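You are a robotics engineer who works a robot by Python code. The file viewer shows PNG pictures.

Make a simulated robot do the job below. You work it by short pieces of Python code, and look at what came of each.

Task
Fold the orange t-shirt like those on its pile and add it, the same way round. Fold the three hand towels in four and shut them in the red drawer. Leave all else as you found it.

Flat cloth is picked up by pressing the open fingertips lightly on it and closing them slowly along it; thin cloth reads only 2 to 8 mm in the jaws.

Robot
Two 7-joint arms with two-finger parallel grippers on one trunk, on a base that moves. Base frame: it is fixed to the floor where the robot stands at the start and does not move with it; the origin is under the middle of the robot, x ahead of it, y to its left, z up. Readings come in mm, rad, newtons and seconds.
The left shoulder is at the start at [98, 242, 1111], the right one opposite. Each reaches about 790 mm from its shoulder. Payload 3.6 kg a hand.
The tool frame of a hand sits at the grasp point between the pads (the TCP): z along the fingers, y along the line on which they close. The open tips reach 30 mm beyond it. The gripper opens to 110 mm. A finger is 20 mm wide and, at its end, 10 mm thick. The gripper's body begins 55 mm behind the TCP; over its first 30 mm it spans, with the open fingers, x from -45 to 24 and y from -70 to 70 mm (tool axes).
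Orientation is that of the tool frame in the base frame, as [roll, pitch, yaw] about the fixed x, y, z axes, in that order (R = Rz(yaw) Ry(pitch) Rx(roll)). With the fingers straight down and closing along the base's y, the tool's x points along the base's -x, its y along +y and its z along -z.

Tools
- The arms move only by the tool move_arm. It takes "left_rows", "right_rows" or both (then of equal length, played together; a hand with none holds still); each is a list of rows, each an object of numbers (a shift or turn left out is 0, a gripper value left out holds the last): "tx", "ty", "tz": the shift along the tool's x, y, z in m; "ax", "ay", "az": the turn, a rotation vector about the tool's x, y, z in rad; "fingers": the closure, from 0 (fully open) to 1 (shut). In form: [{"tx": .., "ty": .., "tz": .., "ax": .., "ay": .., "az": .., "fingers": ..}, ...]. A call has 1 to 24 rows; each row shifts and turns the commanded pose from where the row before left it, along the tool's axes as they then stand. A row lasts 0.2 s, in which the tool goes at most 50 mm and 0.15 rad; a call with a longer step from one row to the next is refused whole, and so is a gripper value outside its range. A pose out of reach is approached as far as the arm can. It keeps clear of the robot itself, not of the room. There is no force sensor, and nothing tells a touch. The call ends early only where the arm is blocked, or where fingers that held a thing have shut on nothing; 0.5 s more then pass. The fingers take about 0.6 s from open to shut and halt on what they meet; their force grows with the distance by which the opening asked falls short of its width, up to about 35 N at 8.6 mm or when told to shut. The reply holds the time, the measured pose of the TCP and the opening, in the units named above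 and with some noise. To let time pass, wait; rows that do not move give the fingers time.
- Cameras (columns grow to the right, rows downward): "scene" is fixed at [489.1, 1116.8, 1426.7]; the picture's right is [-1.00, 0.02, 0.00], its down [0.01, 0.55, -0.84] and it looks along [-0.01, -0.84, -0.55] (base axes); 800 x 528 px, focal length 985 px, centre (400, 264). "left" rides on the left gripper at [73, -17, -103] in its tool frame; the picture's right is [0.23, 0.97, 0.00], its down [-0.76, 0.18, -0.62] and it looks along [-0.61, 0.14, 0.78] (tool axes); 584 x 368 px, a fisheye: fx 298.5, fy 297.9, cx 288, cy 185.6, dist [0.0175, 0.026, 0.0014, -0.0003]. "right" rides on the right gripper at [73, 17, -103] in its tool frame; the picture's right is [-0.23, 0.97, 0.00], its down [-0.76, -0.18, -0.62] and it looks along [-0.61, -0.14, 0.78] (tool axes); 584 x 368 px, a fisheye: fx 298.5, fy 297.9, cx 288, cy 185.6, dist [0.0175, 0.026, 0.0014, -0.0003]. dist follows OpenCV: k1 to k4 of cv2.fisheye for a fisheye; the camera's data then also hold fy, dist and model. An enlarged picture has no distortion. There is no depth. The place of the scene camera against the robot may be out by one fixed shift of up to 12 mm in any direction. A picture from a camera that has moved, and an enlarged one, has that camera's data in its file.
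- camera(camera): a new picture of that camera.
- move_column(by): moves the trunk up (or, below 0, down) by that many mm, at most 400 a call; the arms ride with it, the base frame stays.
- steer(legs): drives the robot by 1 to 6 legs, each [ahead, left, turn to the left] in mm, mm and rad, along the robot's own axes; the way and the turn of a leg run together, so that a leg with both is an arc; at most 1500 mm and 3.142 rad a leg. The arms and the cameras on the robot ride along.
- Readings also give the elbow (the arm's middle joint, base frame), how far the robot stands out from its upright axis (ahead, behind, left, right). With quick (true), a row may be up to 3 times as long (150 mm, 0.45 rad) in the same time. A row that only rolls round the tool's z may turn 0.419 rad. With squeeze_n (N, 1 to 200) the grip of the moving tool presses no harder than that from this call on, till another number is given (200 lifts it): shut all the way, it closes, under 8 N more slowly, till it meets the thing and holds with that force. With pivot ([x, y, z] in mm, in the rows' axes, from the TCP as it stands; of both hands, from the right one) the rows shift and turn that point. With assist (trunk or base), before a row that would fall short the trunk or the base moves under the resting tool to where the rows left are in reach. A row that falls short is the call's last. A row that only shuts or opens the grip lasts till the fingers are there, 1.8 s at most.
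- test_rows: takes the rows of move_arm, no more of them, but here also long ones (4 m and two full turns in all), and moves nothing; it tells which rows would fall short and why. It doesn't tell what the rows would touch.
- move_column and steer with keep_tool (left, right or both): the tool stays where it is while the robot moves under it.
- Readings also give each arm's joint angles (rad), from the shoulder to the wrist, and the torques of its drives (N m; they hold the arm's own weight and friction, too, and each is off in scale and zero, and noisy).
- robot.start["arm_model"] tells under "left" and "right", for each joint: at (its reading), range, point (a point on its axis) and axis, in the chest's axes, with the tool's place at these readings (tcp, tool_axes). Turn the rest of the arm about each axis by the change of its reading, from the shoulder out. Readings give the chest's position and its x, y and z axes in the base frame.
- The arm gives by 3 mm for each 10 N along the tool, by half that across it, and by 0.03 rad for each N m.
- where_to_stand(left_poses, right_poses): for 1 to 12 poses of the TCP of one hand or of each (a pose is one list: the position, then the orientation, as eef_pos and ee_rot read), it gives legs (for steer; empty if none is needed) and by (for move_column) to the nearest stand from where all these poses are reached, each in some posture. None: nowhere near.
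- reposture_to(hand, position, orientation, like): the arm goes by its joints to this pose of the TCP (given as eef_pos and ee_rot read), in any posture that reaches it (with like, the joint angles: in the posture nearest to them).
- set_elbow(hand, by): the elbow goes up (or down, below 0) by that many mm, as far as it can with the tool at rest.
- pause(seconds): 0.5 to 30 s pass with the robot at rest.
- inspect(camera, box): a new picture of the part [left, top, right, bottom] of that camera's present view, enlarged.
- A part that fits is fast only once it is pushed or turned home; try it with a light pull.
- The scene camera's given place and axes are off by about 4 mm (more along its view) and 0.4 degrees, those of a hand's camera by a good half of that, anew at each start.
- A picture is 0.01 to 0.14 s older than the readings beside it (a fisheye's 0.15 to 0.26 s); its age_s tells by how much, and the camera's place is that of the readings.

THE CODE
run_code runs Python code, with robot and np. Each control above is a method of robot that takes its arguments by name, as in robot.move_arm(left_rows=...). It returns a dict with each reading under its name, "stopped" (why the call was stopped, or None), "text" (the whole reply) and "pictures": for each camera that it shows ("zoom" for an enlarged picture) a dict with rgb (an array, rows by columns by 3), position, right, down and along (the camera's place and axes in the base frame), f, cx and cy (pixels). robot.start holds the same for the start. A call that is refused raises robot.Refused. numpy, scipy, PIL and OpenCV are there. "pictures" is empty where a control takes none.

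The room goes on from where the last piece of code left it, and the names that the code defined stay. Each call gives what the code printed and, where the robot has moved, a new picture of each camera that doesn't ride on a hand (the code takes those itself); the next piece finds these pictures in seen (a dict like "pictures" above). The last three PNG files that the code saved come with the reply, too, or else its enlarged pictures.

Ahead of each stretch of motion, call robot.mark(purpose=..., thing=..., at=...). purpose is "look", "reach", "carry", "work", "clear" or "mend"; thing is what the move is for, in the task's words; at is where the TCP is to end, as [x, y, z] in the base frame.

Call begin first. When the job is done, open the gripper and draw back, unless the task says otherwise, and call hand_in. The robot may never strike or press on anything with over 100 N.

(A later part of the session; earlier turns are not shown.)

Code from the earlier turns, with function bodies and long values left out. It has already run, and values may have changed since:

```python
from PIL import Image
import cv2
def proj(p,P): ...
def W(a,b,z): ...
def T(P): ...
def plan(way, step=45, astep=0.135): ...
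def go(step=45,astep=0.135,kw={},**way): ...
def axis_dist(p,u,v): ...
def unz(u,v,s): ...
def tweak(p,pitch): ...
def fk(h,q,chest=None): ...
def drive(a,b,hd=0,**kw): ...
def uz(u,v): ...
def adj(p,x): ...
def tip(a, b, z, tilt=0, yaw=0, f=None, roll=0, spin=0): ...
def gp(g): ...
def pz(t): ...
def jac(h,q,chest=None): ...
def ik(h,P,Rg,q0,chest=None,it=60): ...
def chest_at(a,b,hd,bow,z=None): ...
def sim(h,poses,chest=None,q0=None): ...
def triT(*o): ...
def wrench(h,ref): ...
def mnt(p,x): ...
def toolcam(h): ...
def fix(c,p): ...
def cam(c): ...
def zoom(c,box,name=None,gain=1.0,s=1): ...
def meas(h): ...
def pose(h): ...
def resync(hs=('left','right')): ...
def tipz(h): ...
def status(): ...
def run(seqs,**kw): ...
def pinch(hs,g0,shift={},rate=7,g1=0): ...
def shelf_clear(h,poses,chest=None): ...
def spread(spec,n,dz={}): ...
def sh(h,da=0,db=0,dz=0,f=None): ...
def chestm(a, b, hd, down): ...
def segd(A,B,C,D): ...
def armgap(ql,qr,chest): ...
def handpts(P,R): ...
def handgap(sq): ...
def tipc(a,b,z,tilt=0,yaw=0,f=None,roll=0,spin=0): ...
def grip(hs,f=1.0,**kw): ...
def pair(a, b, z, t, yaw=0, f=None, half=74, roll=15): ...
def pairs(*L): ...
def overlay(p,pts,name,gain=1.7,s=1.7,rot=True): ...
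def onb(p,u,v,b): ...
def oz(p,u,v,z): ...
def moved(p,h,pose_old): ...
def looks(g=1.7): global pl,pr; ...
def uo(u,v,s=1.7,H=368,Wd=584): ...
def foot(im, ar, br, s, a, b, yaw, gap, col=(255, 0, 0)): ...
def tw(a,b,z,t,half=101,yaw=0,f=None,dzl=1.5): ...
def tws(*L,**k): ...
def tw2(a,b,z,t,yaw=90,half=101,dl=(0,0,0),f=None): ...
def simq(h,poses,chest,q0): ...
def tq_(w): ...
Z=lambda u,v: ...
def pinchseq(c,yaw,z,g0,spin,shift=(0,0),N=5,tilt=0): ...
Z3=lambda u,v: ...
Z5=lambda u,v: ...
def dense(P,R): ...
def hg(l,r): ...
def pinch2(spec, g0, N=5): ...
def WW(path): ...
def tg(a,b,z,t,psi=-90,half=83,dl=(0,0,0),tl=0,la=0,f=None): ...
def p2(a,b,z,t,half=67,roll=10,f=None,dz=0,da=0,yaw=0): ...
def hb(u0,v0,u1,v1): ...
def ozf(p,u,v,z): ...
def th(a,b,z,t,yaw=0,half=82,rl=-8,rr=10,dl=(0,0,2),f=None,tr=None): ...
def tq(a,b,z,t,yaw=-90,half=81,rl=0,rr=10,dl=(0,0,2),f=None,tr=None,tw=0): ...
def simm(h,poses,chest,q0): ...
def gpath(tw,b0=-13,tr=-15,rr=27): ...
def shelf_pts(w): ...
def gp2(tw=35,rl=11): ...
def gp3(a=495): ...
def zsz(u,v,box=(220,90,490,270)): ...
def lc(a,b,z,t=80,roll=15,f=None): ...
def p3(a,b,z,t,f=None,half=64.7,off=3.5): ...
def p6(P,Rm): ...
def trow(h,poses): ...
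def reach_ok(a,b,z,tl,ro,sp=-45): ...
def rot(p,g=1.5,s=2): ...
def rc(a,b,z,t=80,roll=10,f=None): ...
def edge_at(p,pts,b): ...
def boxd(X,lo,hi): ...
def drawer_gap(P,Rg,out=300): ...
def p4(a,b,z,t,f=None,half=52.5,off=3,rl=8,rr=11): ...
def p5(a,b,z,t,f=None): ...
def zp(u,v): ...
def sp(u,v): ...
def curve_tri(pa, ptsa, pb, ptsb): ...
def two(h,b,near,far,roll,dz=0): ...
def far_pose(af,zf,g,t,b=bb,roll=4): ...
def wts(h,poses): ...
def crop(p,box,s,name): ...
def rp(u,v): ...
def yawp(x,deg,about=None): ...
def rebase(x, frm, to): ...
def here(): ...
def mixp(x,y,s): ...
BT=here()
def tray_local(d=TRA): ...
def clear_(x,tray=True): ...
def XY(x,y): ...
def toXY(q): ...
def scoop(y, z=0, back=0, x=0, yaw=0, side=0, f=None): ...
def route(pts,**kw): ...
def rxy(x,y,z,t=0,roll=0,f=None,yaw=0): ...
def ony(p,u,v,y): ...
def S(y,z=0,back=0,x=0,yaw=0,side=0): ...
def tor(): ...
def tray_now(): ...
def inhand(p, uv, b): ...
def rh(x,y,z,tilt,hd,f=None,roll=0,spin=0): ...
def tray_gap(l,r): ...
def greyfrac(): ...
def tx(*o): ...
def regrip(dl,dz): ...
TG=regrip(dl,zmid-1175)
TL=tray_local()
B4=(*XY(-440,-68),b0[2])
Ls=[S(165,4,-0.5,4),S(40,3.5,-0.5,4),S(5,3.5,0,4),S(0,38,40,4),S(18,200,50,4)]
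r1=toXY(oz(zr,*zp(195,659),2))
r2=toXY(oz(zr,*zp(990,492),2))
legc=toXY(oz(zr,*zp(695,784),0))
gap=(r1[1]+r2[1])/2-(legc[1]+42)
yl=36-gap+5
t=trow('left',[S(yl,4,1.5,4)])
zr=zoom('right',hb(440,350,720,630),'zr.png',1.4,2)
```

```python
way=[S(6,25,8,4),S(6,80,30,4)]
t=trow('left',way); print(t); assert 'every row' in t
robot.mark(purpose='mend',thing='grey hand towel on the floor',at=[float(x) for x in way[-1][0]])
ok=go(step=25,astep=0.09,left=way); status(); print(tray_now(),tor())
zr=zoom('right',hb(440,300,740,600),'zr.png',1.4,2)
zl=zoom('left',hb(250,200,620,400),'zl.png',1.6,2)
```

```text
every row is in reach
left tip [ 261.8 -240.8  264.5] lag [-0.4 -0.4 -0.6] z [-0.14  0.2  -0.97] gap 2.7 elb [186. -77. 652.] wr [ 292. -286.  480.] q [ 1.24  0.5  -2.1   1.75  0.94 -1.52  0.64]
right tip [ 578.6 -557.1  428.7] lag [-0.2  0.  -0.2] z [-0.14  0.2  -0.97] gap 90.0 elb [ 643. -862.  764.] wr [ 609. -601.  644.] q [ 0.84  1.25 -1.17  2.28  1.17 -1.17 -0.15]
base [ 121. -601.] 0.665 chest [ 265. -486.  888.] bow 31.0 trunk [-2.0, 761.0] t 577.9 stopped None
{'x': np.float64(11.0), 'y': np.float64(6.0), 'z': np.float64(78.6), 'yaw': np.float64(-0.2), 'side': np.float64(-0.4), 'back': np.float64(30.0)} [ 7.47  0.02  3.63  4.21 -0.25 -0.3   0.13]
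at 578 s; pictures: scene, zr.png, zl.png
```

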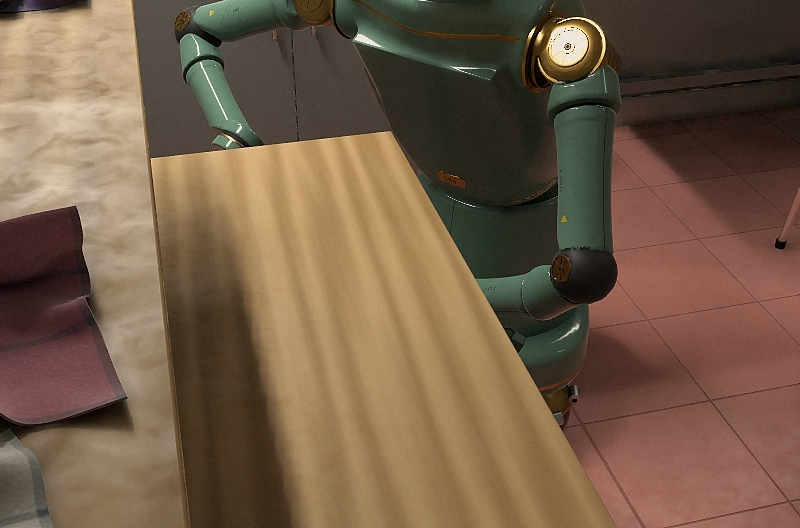

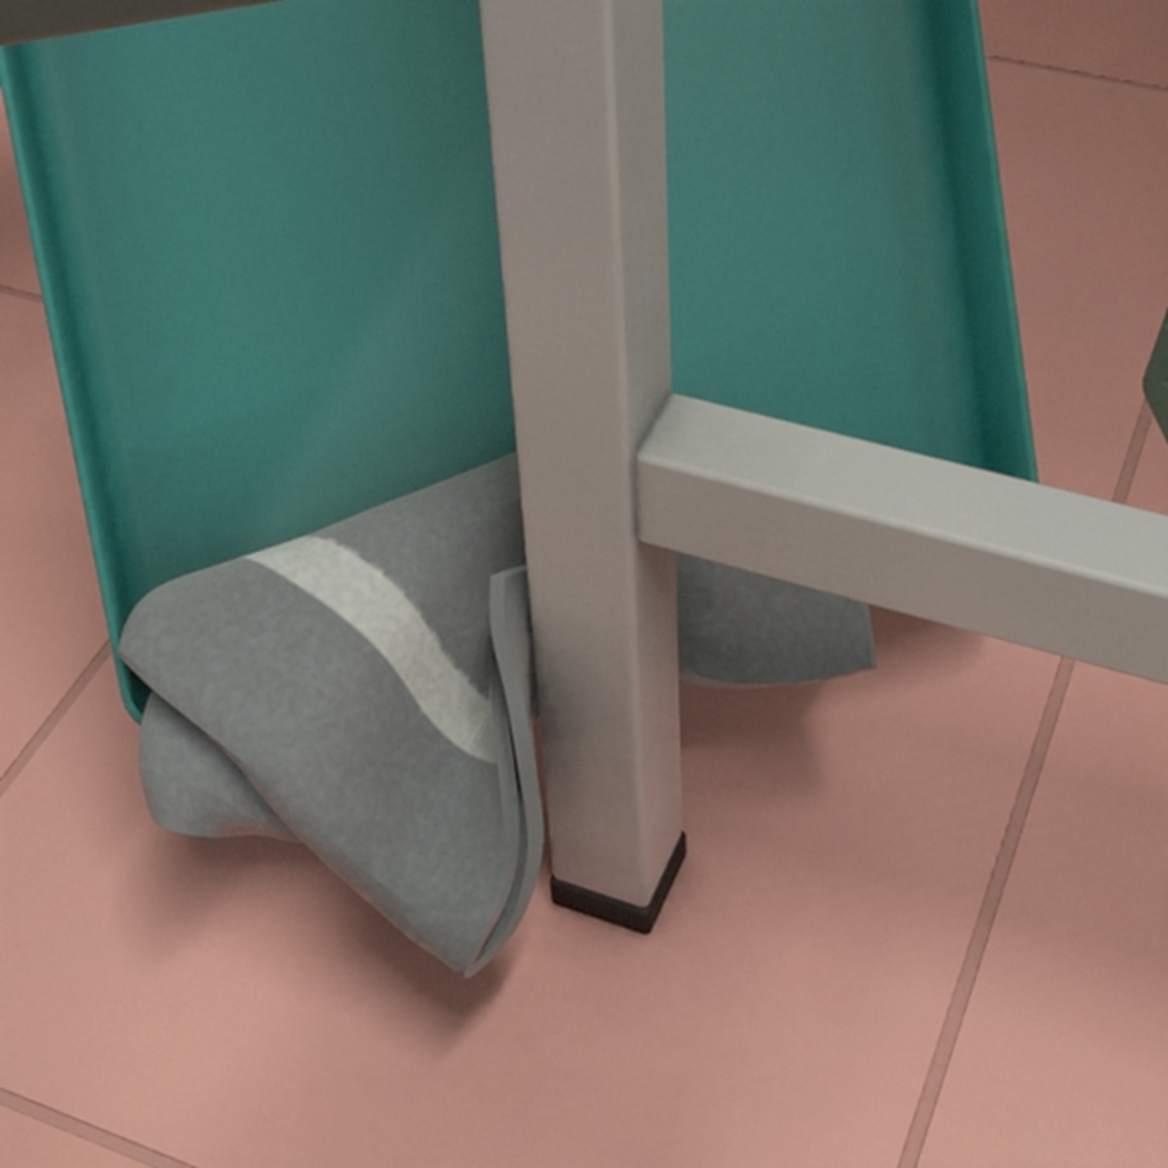

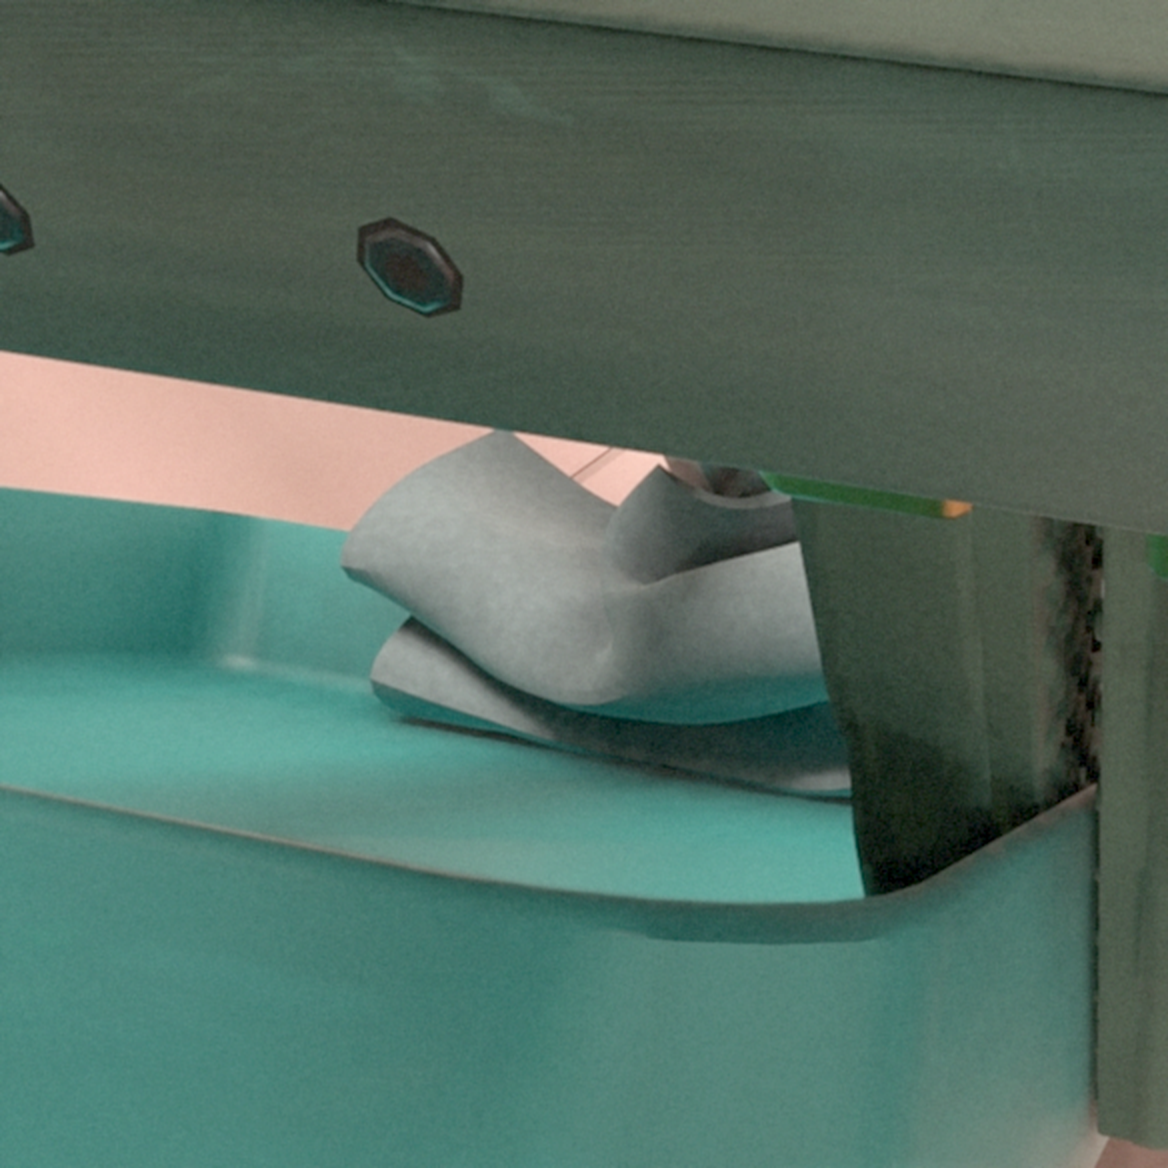

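```python
way=[S(8,88,56,4),S(40,135,68,4),S(55,235,72,0)]
Rp=rxy(-95,-110,330,8,30,gp(70)); R0_=meas('right')+(None,)
sq=plan({'left':way,'right':[R0_,mixp(R0_,Rp,0.35),Rp]},[25,25,30],0.09)
t=tq_(sq); print(len(sq['left']),t,min(hg(l,r) for l,r in zip(sq['left'],sq['right'])),min(clear_(x,False)[0]['leg'] for x in sq['right'])); assert 'every row' in t
robot.mark(purpose='mend',thing='grey hand towel on the floor',at=[float(x) for x in way[-1][0]])
ok=run(sq); status(); print(tray_now(),tor())
looks(1.4)
zl=zoom('left',hb(250,200,620,400),'zl.png',1.6,2)
```

```text
14 every row is in reach 388 110
left tip [ 177.7 -129.4  273.7] lag [-0.9 -0.5 -1.6] z [ 0.28 -0.37 -0.89] gap 2.7 elb [ 60.  -6. 755.] wr [116. -49. 473.] q [ 1.42  1.06 -2.37  1.55  0.17  0.18  0.09]
right tip [ 430.2 -436.6  324.4] lag [ 0.4 -0.8 -0.6] z [-0.2   0.48 -0.86] gap 70.0 elb [ 555. -798.  625.] wr [ 473. -542.  518.] q [ 0.58  0.71 -1.24  1.96  0.52 -0.87 -0.12]
base [ 121. -601.] 0.665 chest [ 265. -486.  888.] bow 31.0 trunk [-2.0, 761.0] t 582.1 stopped None
{'x': np.float64(8.0), 'y': np.float64(55.0), 'z': np.float64(233.2), 'yaw': np.float64(0.1), 'side': np.float64(-0.7), 'back': np.float64(72.0)} [ 6.54  5.79  1.9   1.3  -0.06  0.68 -0.1 ]
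at 582 s; pictures: scene, l.png, r.png, zl.png
```

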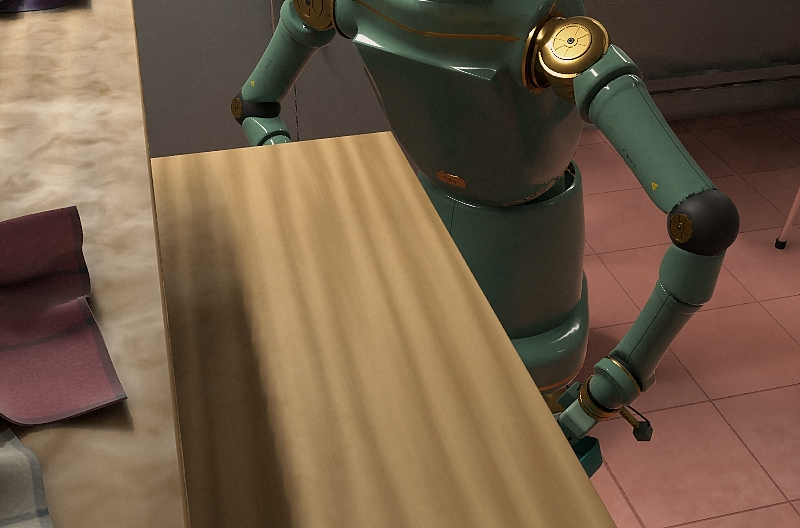

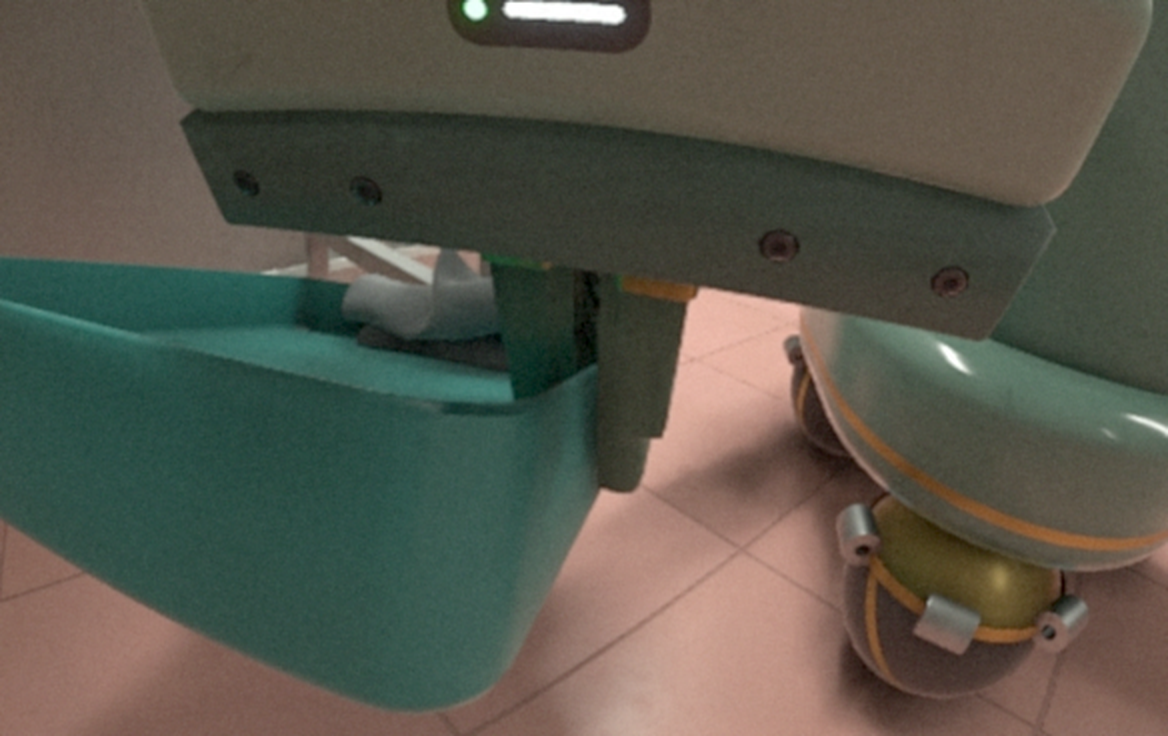

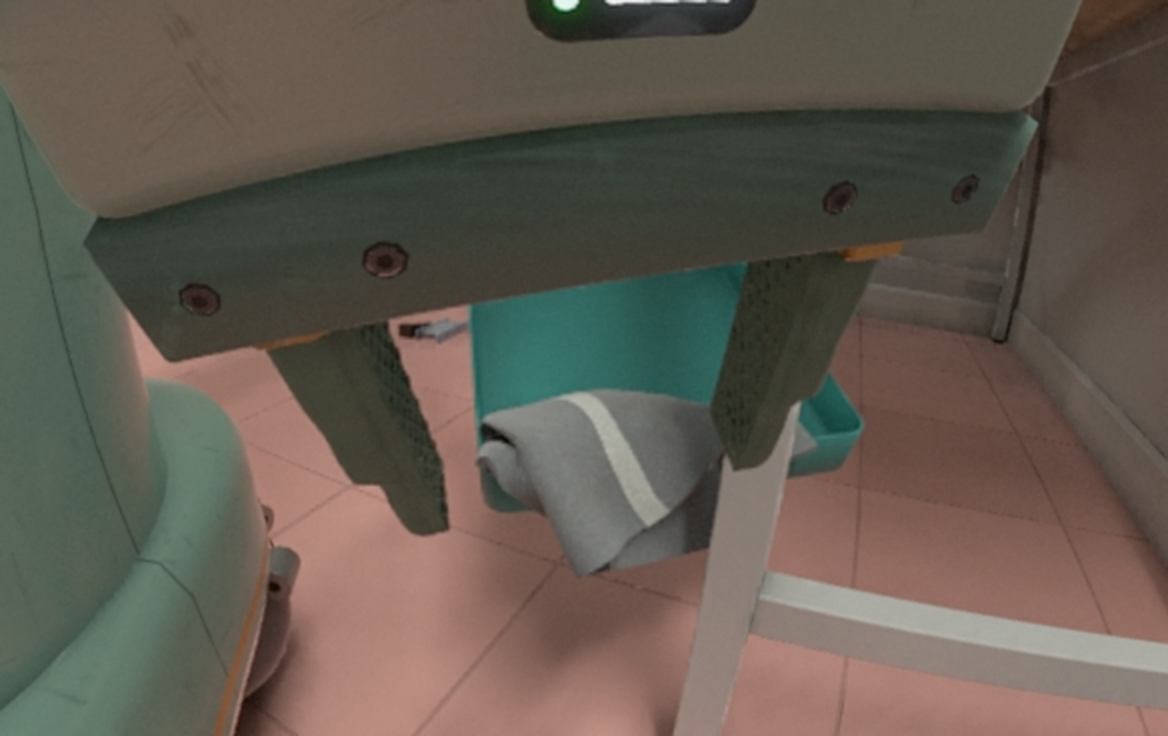

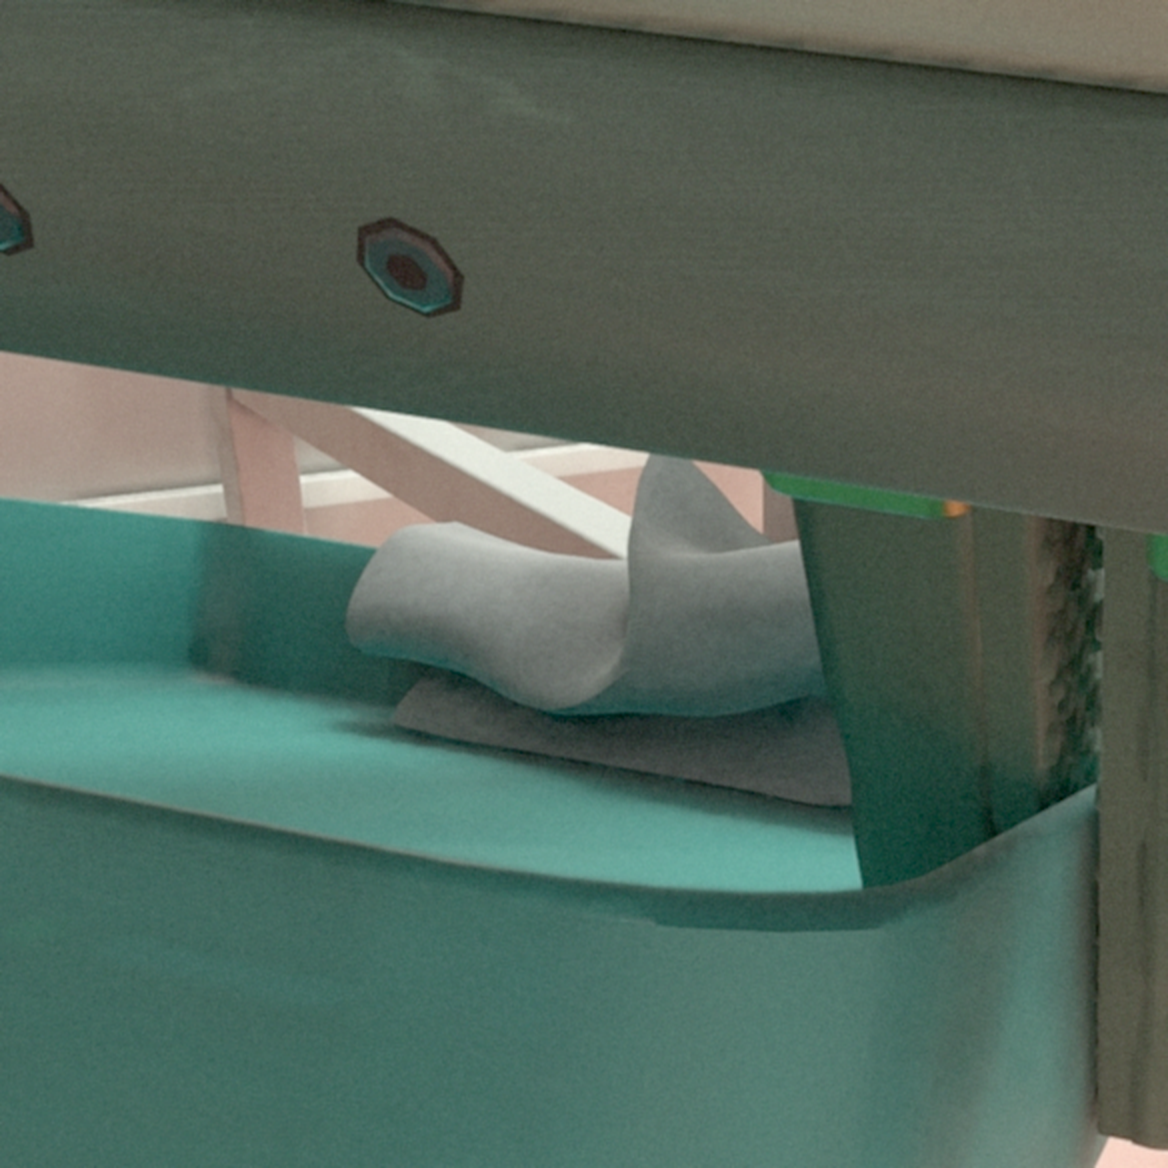

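```python
zr=zoom('right',hb(450,340,850,610),'zr.png',1.4,2)
print(toXY(T(zr['position'])),toXY(T(zl['position'])))
```

```text
[-121. -237.  405.] [-136.  416.  362.]
at 582 s; pictures: zr.png
```

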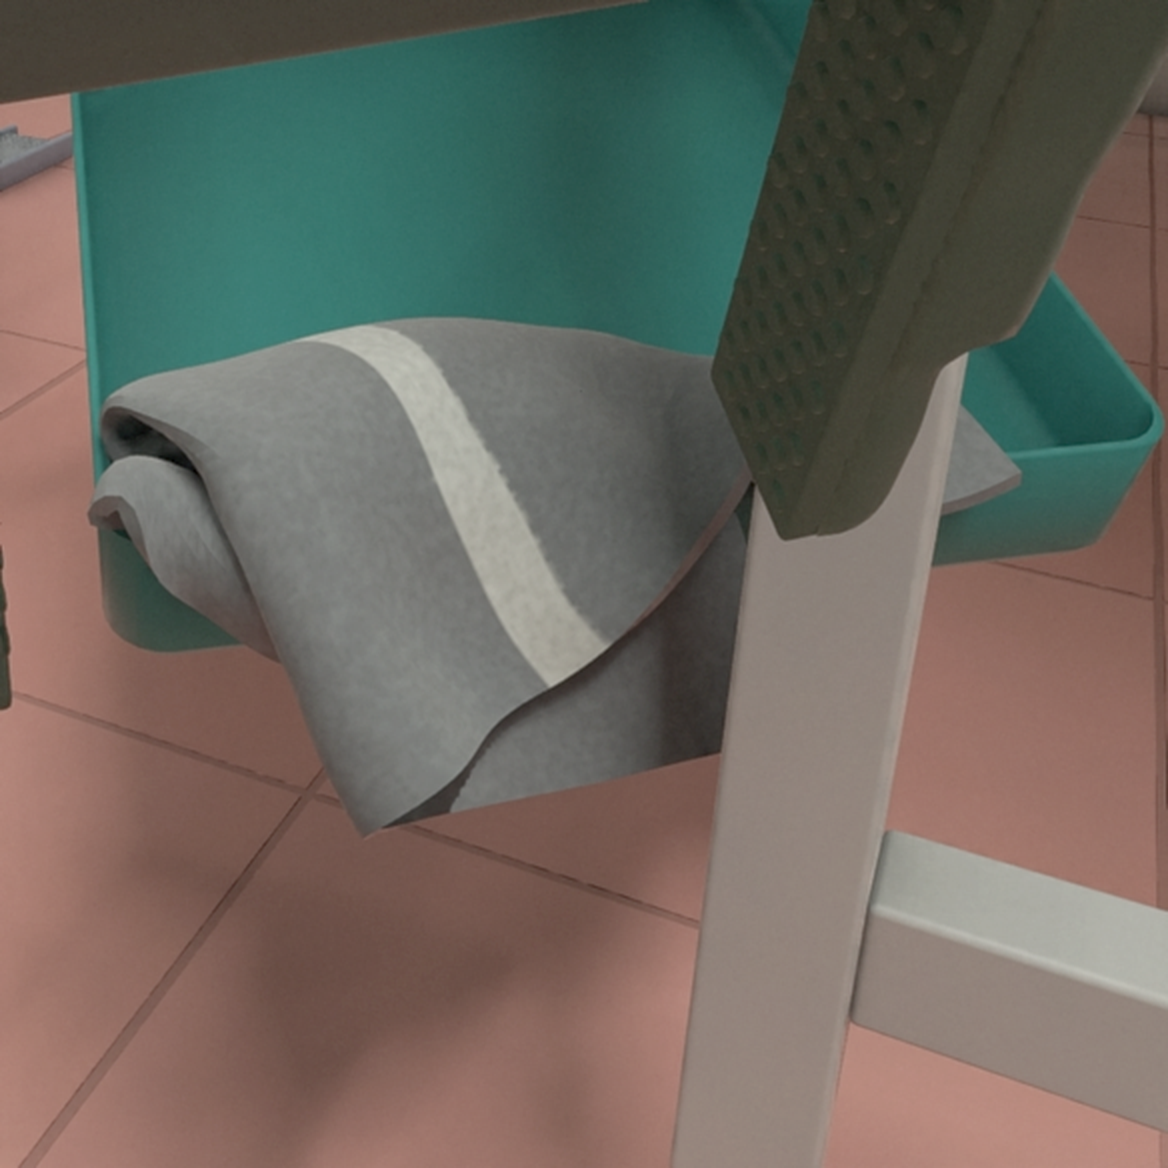

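```python
def overlay(p,pts,name,s=2):
    im=(255*(p['rgb']/255.)**(1/1.4)).astype(np.uint8); im=cv2.resize(im,None,fx=s,fy=s,interpolation=cv2.INTER_CUBIC)
    u,v=proj(p,np.array(pts))
    for a,b in zip(u,v):
        if abs(a)<5000: cv2.circle(im,(int((a+0.5)*s),int((b+0.5)*s)),3,(255,255,0),-1)
    Image.fromarray(im[::-1,::-1]).save(name)
P,R=meas('left'); X=P+TL@R.T
edge=[i for i,(a,b,z) in enumerate([(a,b,z) for a in range(9) for b in range(11) for z in range(2)]) if a in (0,8) or b==0]
overlay(zr,X[edge],'o.png')
for y in (20,35,50): print(y,[ony(zr,*zp(*uv),y) for uv in [(205,460),(250,590),(310,720),(368,835),(555,685),(750,485)]])
```

```text
20 [array([-103.1,   20. ,  270.3]), array([-95.2,  20. , 241.9]), array([-83.6,  20. , 210.9]), array([-71.5,  20. , 180.9]), array([-33.1,  20. , 213. ]), array([  4.9,  20. , 255.7])]
35 [array([-102. ,   35. ,  262.4]), array([-93.6,  35. , 232.4]), array([-81.4,  35. , 199.5]), array([-68.6,  35. , 167.8]), array([-28. ,  35. , 201.8]), array([ 12.2,  35. , 247. ])]
50 [array([-100.9,   50. ,  254.5]), array([-92.1,  50. , 222.9]), array([-79.2,  50. , 188.2]), array([-65.7,  50. , 154.7]), array([-22.8,  50. , 190.6]), array([ 19.6,  50. , 238.3])]
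at 582 s; pictures: o.png
```

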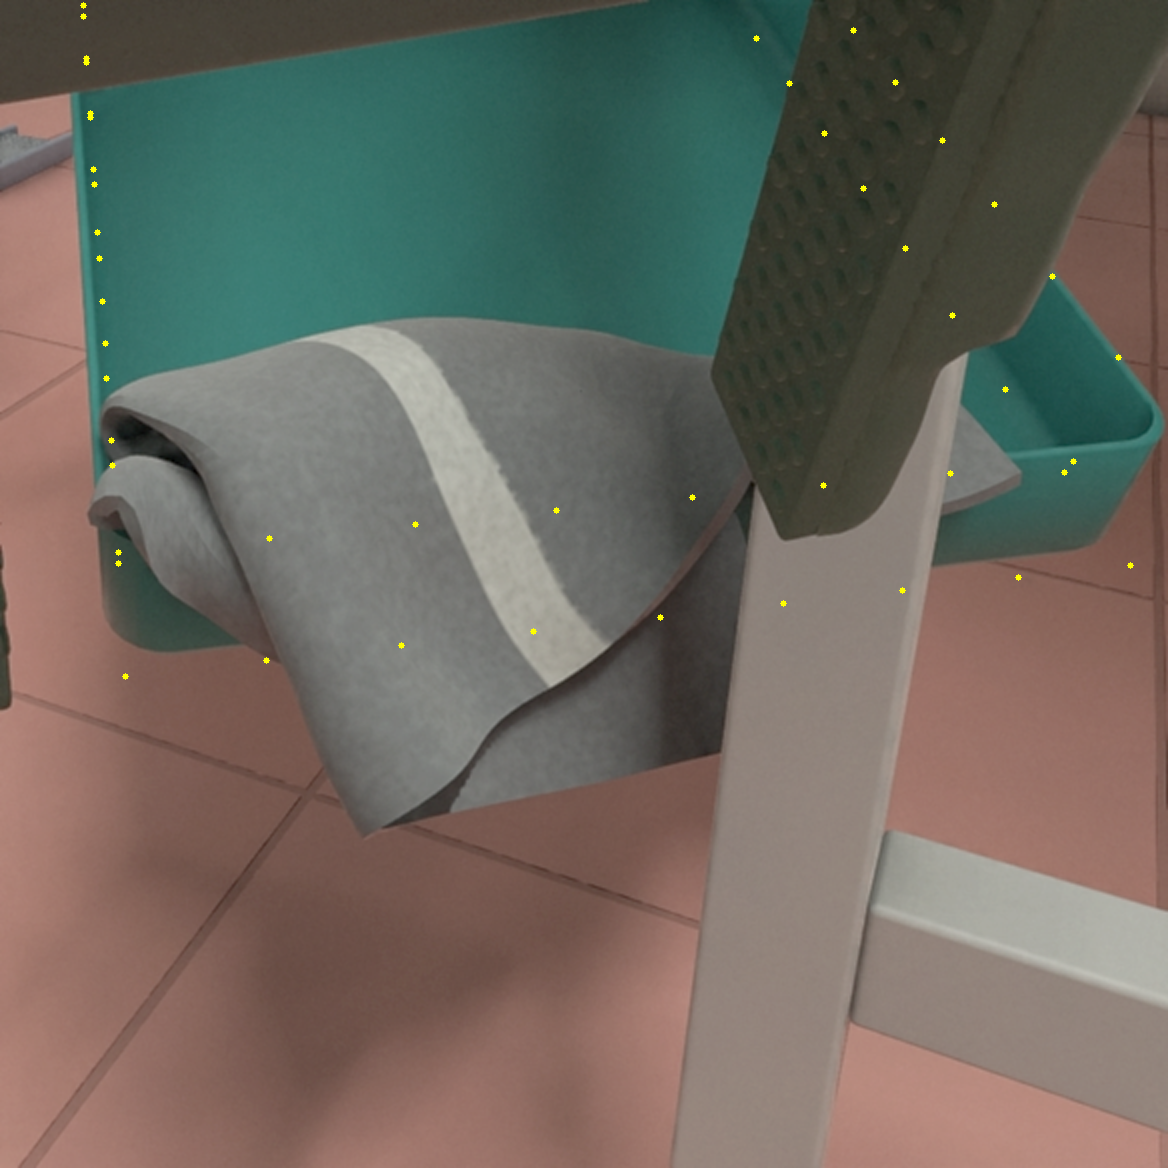

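```python
L1=S(105,275,74,-26)
G1=rxy(-104,104,246,2,53,gp(72)); G0=rxy(-106,55,285,3,52,gp(72))
way={'left':[L1,L1],'right':[G0,G1]}
sq=plan(way,[32,22],0.12)
t=tq_(sq); print(len(sq['left']),t,[tray_gap(l,r) for l,r in zip(sq['left'],sq['right'])],min(clear_(x,False)[0]['leg'] for x in sq['right'])); assert 'every row' in t
robot.mark(purpose='mend',thing='grey hand towel',at=[float(x) for x in G1[0]])
ok=run(sq); status(); print(tray_now(),tor())
zr=zoom('right',hb(300,280,900,736),'zr.png',1.4,2)
zl=zoom('left',hb(250,200,620,400),'zl.png',1.6,1)
```

```text
9 every row is in reach [167, 143, 120, 96, 73, 52, 35, 24, 20] 16
left tip [ 125.9 -101.8  305.4] lag [-1.5  0.4 -1.4] z [ 0.3  -0.39 -0.87] gap 2.7 elb [ 21.  -6. 789.] wr [ 60. -17. 502.] q [ 1.48  1.23 -2.43  1.56  0.    0.35  0.07]
right tip [ 299.4 -268.6  236.8] lag [ 2.6 -0.7 -1.2] z [-0.45  0.66 -0.6 ] gap 73.1 elb [ 505. -583.  588.] wr [ 398. -414.  377.] q [ 0.93  0.03 -1.87  0.93  0.85  0.1  -0.42]
base [ 121. -601.] 0.665 chest [ 265. -486.  889.] bow 30.9 trunk [-2.0, 761.0] t 584.6 stopped None
{'x': np.float64(-16.0), 'y': np.float64(108.0), 'z': np.float64(272.1), 'yaw': np.float64(0.4), 'side': np.float64(-0.9), 'back': np.float64(73.6)} [ 4.89  6.05  2.18  1.81 -0.25  1.16 -0.27]
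at 585 s; pictures: scene, zr.png, zl.png
```

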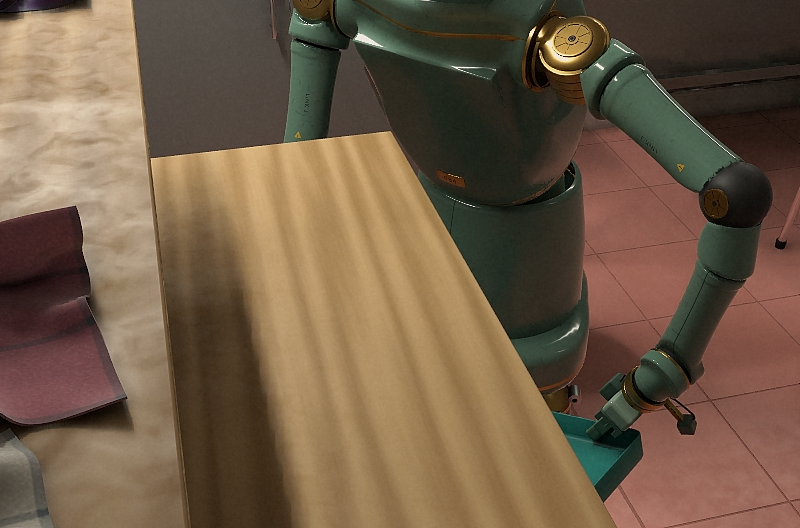

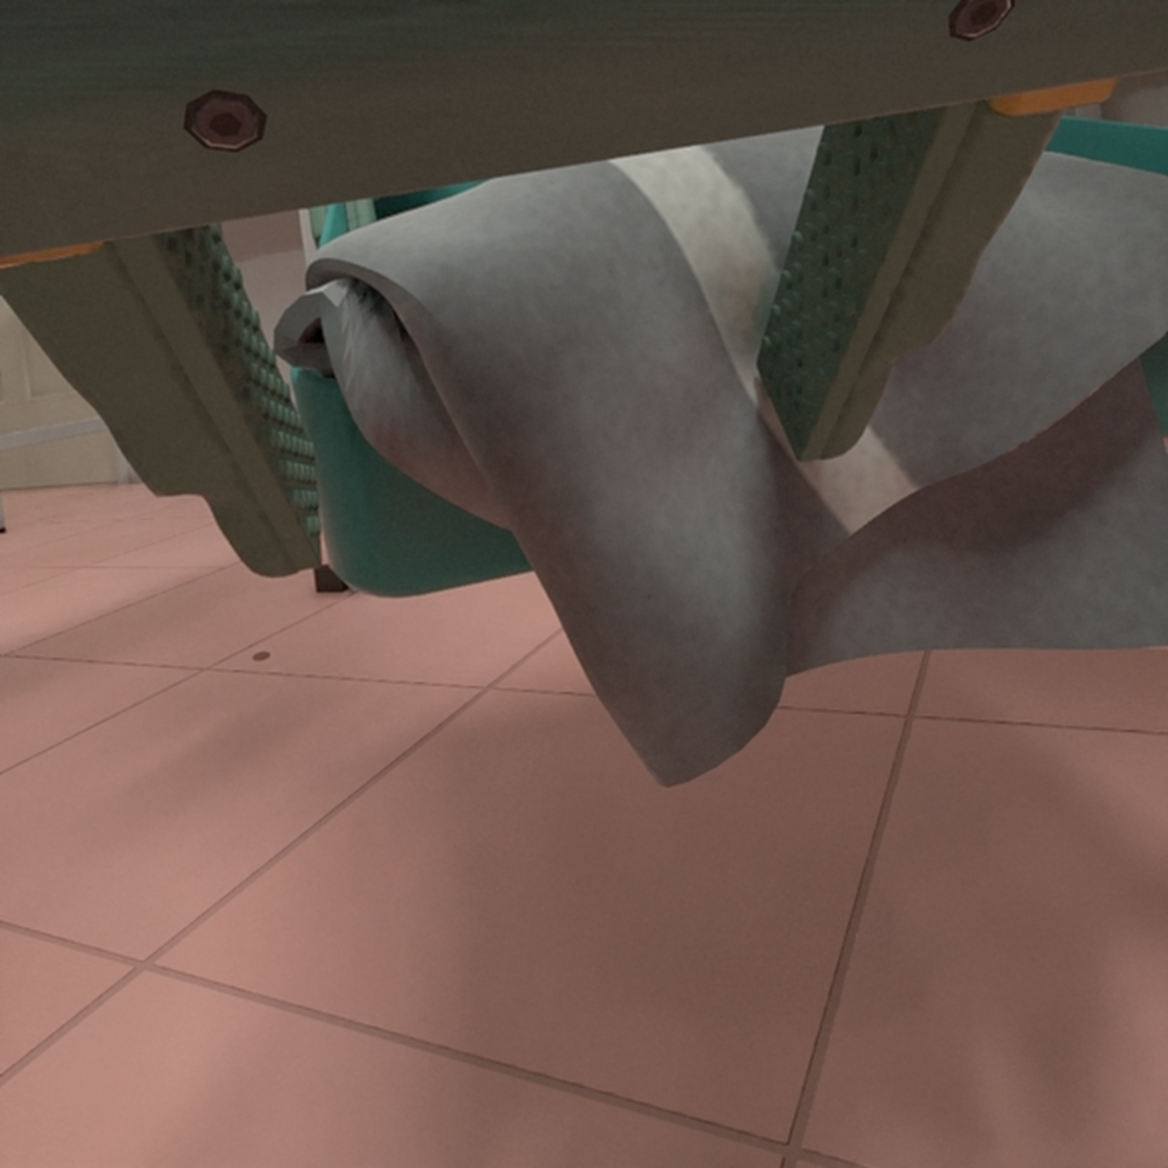

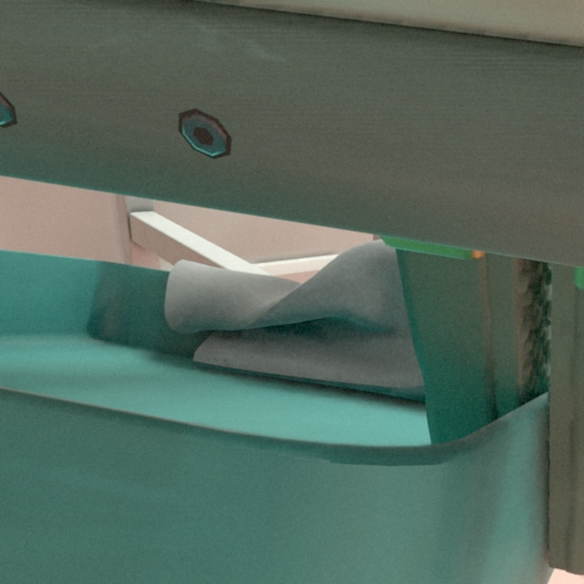

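```python
sr=[rxy(-104+2*j,103,246,2,53,gp(72*(1-j/4))) for j in range(1,5)]
ok=run({'right':sr}); grip(['right']); status(); print(tray_now(),tor())
zr=zoom('right',hb(300,280,900,736),'zr.png',1.4,2)
```

```text
left tip [ 126.  -102.3  305.7] lag [-1.5  0.1 -1.2] z [ 0.3  -0.39 -0.87] gap 2.7 elb [ 20.  -6. 789.] wr [ 60. -16. 502.] q [ 1.48  1.23 -2.43  1.56  0.    0.36  0.06]
right tip [ 305.9 -265.   237. ] lag [ 1.9 -0.9 -0.9] z [-0.45  0.66 -0.6 ] gap 10.4 elb [ 509. -577.  590.] wr [ 405. -410.  378.] q [ 0.96  0.03 -1.9   0.92  0.86  0.11 -0.4 ]
base [ 121. -601.] 0.665 chest [ 265. -486.  889.] bow 30.9 trunk [-2.0, 761.0] t 587.3 stopped None
{'x': np.float64(-17.0), 'y': np.float64(107.0), 'z': np.float64(273.5), 'yaw': np.float64(0.2), 'side': np.float64(-0.9), 'back': np.float64(73.9)} [ 5.4   5.63  1.72  1.98 -0.15  1.1  -0.2 ]
at 587 s; pictures: scene, zr.png
```

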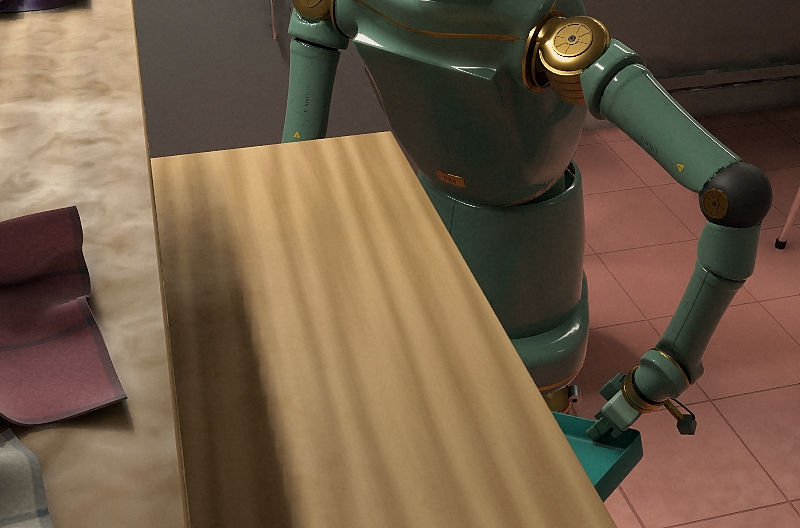

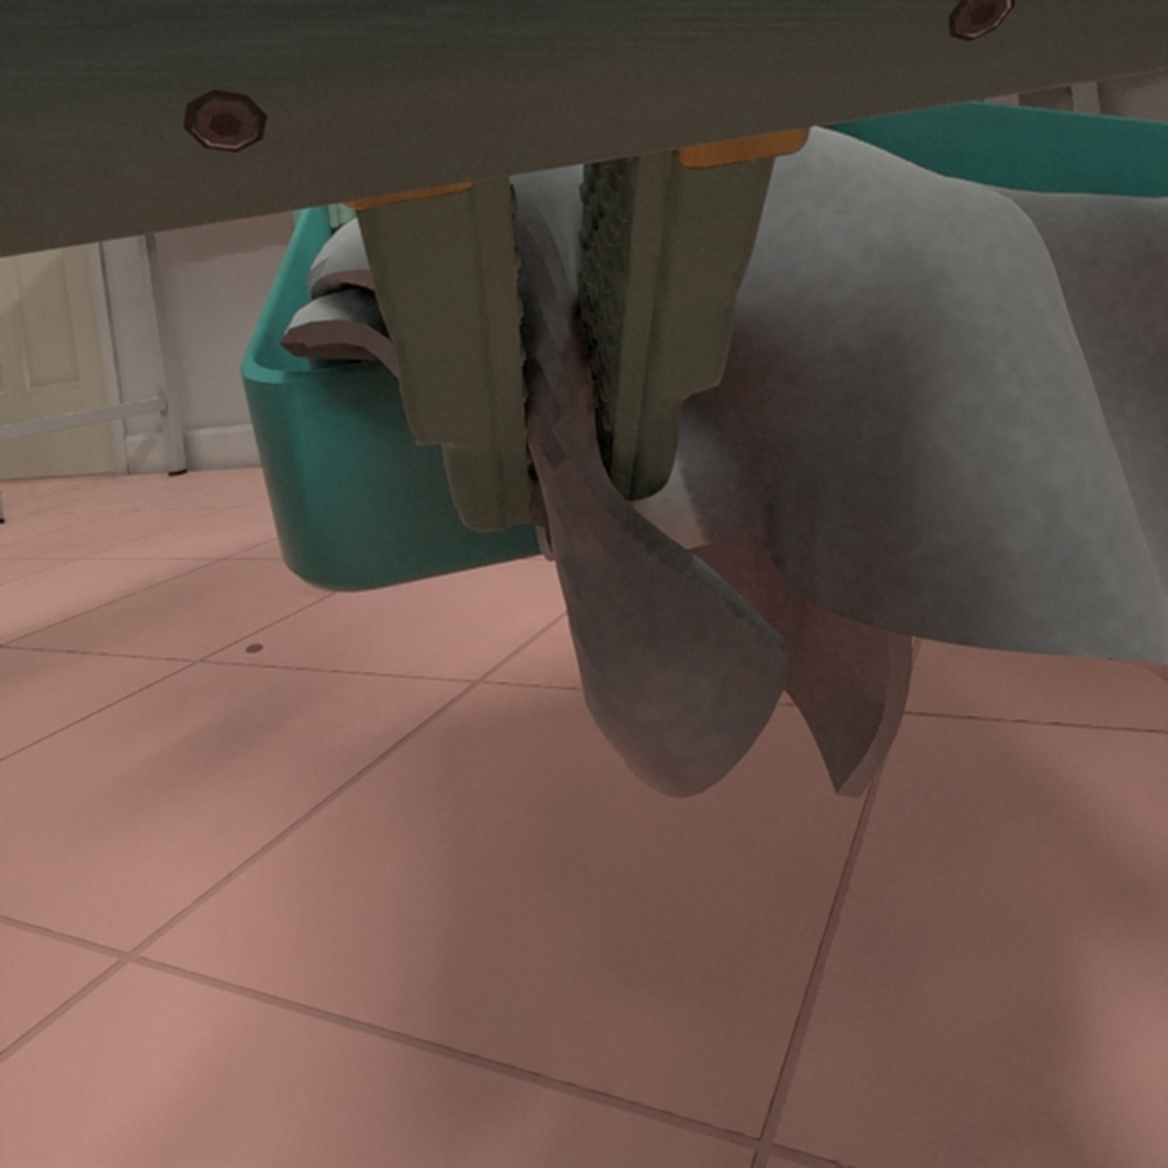

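```python
b0=here(); B5=(-45,-560,b0[2])
print(clear_(rebase(meas('left')+(None,),b0,B5)),clear_(rebase(meas('right')+(None,),b0,B5),False))
robot.mark(purpose='mend',thing='grey hand towel',at=[float(x) for x in rebase(meas('right')+(None,),b0,B5)[0]])
route([B5]); status(); print(tray_now())
def dz(x,d): return (x[0]+np.array([0,0,d]),x[1],x[2])
b0=here()
TGH=TG   # hand pose that sets the tray back on the shelf
def onshelf(da,db,dzz): return (TG[0]+W(da,db,dzz),TG[1],None)
CARf=onshelf(-200,10,45)
Lend=dz(rebase(CARf,BT,b0),-262)
RH=rc(480,-60,1125,20,20)          # at the shelf stand: above the table
Rend=dz(rebase(RH,BT,b0),-262)
L0_=meas('left')+(None,); R0_=meas('right')+(None,)
print(T(Lend[0]).round(),T(Rend[0]).round(),clear_(Lend),clear_(Rend,False))
Lw=[dz(mixp(L0_,Lend,0.0),8),dz(mixp(L0_,Lend,0.05),20),mixp(L0_,Lend,0.5),Lend]
Rw=[rebase(rxy(-100,75,290,2,48),B4,b0),rebase(rxy(-100,-20,440,5,35),B4,b0),mixp(rebase(rxy(-100,-20,440,5,35),B4,b0),Rend,0.5),Rend]
sim('left',Lw); sim('right',Rw); print(trow('left',Lw)); print(trow('right',Rw))
sq=plan({'left':Lw,'right':Rw},[28,42,45,45]); print(len(sq['left']),[tray_gap(l,r) for l,r in zip(sq['left'],sq['right'])])
print([min(clear_(x)[0].values()) for x in sq['left']],[min(clear_(x,False)[0].values()) for x in sq['right']])
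```

```text
({'table': 475, 'drawer': 379, 'handle': 400, 'shelf': 940, 'leg': 208, 'bar': 231}, 231) ({'table': 419, 'drawer': 325, 'handle': 362, 'shelf': 893, 'leg': 155, 'bar': 199}, 245)
left tip [-39.6 -62.6 305.4] lag [0. 0. 0.] z [ 0.3  -0.39 -0.87] gap 2.7 elb [-145.   34.  789.] wr [-106.   23.  502.] q [ 1.48  1.23 -2.43  1.56  0.    0.36  0.07]
right tip [ 140.1 -225.5  236.8] lag [0. 0. 0.] z [-0.45  0.66 -0.6 ] gap 10.4 elb [ 344. -538.  590.] wr [ 239. -370.  379.] q [ 0.96  0.03 -1.89  0.93  0.86  0.1  -0.4 ]
base [ -47. -562.] 0.664 chest [ 100. -446.  889.] bow 30.9 trunk [-2.0, 761.0] t 589.1 stopped None
{'x': np.float64(-128.0), 'y': np.float64(236.0), 'z': np.float64(273.2), 'yaw': np.float64(0.2), 'side': np.float64(-0.9), 'back': np.float64(73.9)}
[106. -78. 952.] [ 429. -362.  889.] ({'table': 139, 'drawer': 163, 'handle': 212, 'shelf': 323, 'leg': 198, 'bar': 700}, 916) ({'table': 89, 'drawer': 142, 'handle': 261, 'shelf': 255, 'leg': 120, 'bar': 635}, 863)
left [-49. -51. 344.] err 0 worst 0 q [ 1.53  1.24 -2.46  1.59 -0.02  0.35  0.09] elb [-147.   35.  796.] wr [-106.   23.  510.] d 463.0
left [-41. -52. 387.] err 0 worst 0 q [ 1.74  1.39 -2.56  1.75 -0.44  0.34  0.48] elb [-176.   30.  830.] wr [-101.   22.  551.] d 429.0
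left [ 29. -65. 644.] err 0 worst 0 q [ 2.    2.07 -1.86  2.4  -1.48  1.17  1.48] elb [-312.  -97.  885.] wr [-59.  11. 794.] d 272.0
left [106. -78. 952.] err 0 worst 0 q [ 2.34  1.64 -0.93  2.24 -1.22  1.77  2.28] elb [-231.   -1.  897.] wr [ -11.   -9. 1084.] d 314.0
right [ 159. -266.  310.] err 0 worst 0 q [ 0.71  0.21 -1.39  1.35  0.73 -0.43 -0.43] elb [ 331. -621.  574.] wr [ 237. -384.  437.] d 505.0
right [ 210. -340.  464.] err 0 worst 0 q [ 0.57  0.49 -1.17  2.21  0.7  -1.37  0.07] elb [ 354. -710.  592.] wr [ 262. -437.  620.] d 322.0
right [ 320. -351.  677.] err 28 worst 28 q [ 1.19  0.51 -0.83  2.5   1.83 -2.15  0.46] elb [ 491. -616.  665.] wr [ 376. -413.  838.] d 245.0
right [ 429. -362.  889.] err 0 worst 24 q [ 1.9   0.66 -0.59  2.23  2.72 -2.41  0.46] elb [ 574. -610.  850.] wr [ 454. -448. 1057.] d 317.0
every row is in reach
right hand would fall short: row 3, 4 (row 3: joint 4 at its end (1 is at the shoulder); short by 114.0 mm and 0.122 rad; another posture of the arm reaches the last pose; with assist the robot looks for a place from which the rows are in reach)
21 [23, 30, 55, 81, 108, 135, 162, 157, 152, 149, 146, 145, 145, 144, 146, 150, 156, 158, 153, 150, 149]
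[207, 207, 207, 207, 207, 206, 206, 202, 198, 179, 129, 80, 33, 13, 0, 0, 0, 13, 55, 97, 139] [153, 152, 145, 140, 136, 134, 134, 119, 104, 88, 70, 46, 30, 15, 17, 39, 40, 30, 39, 63, 89]
at 589 s; pictures: scene
```

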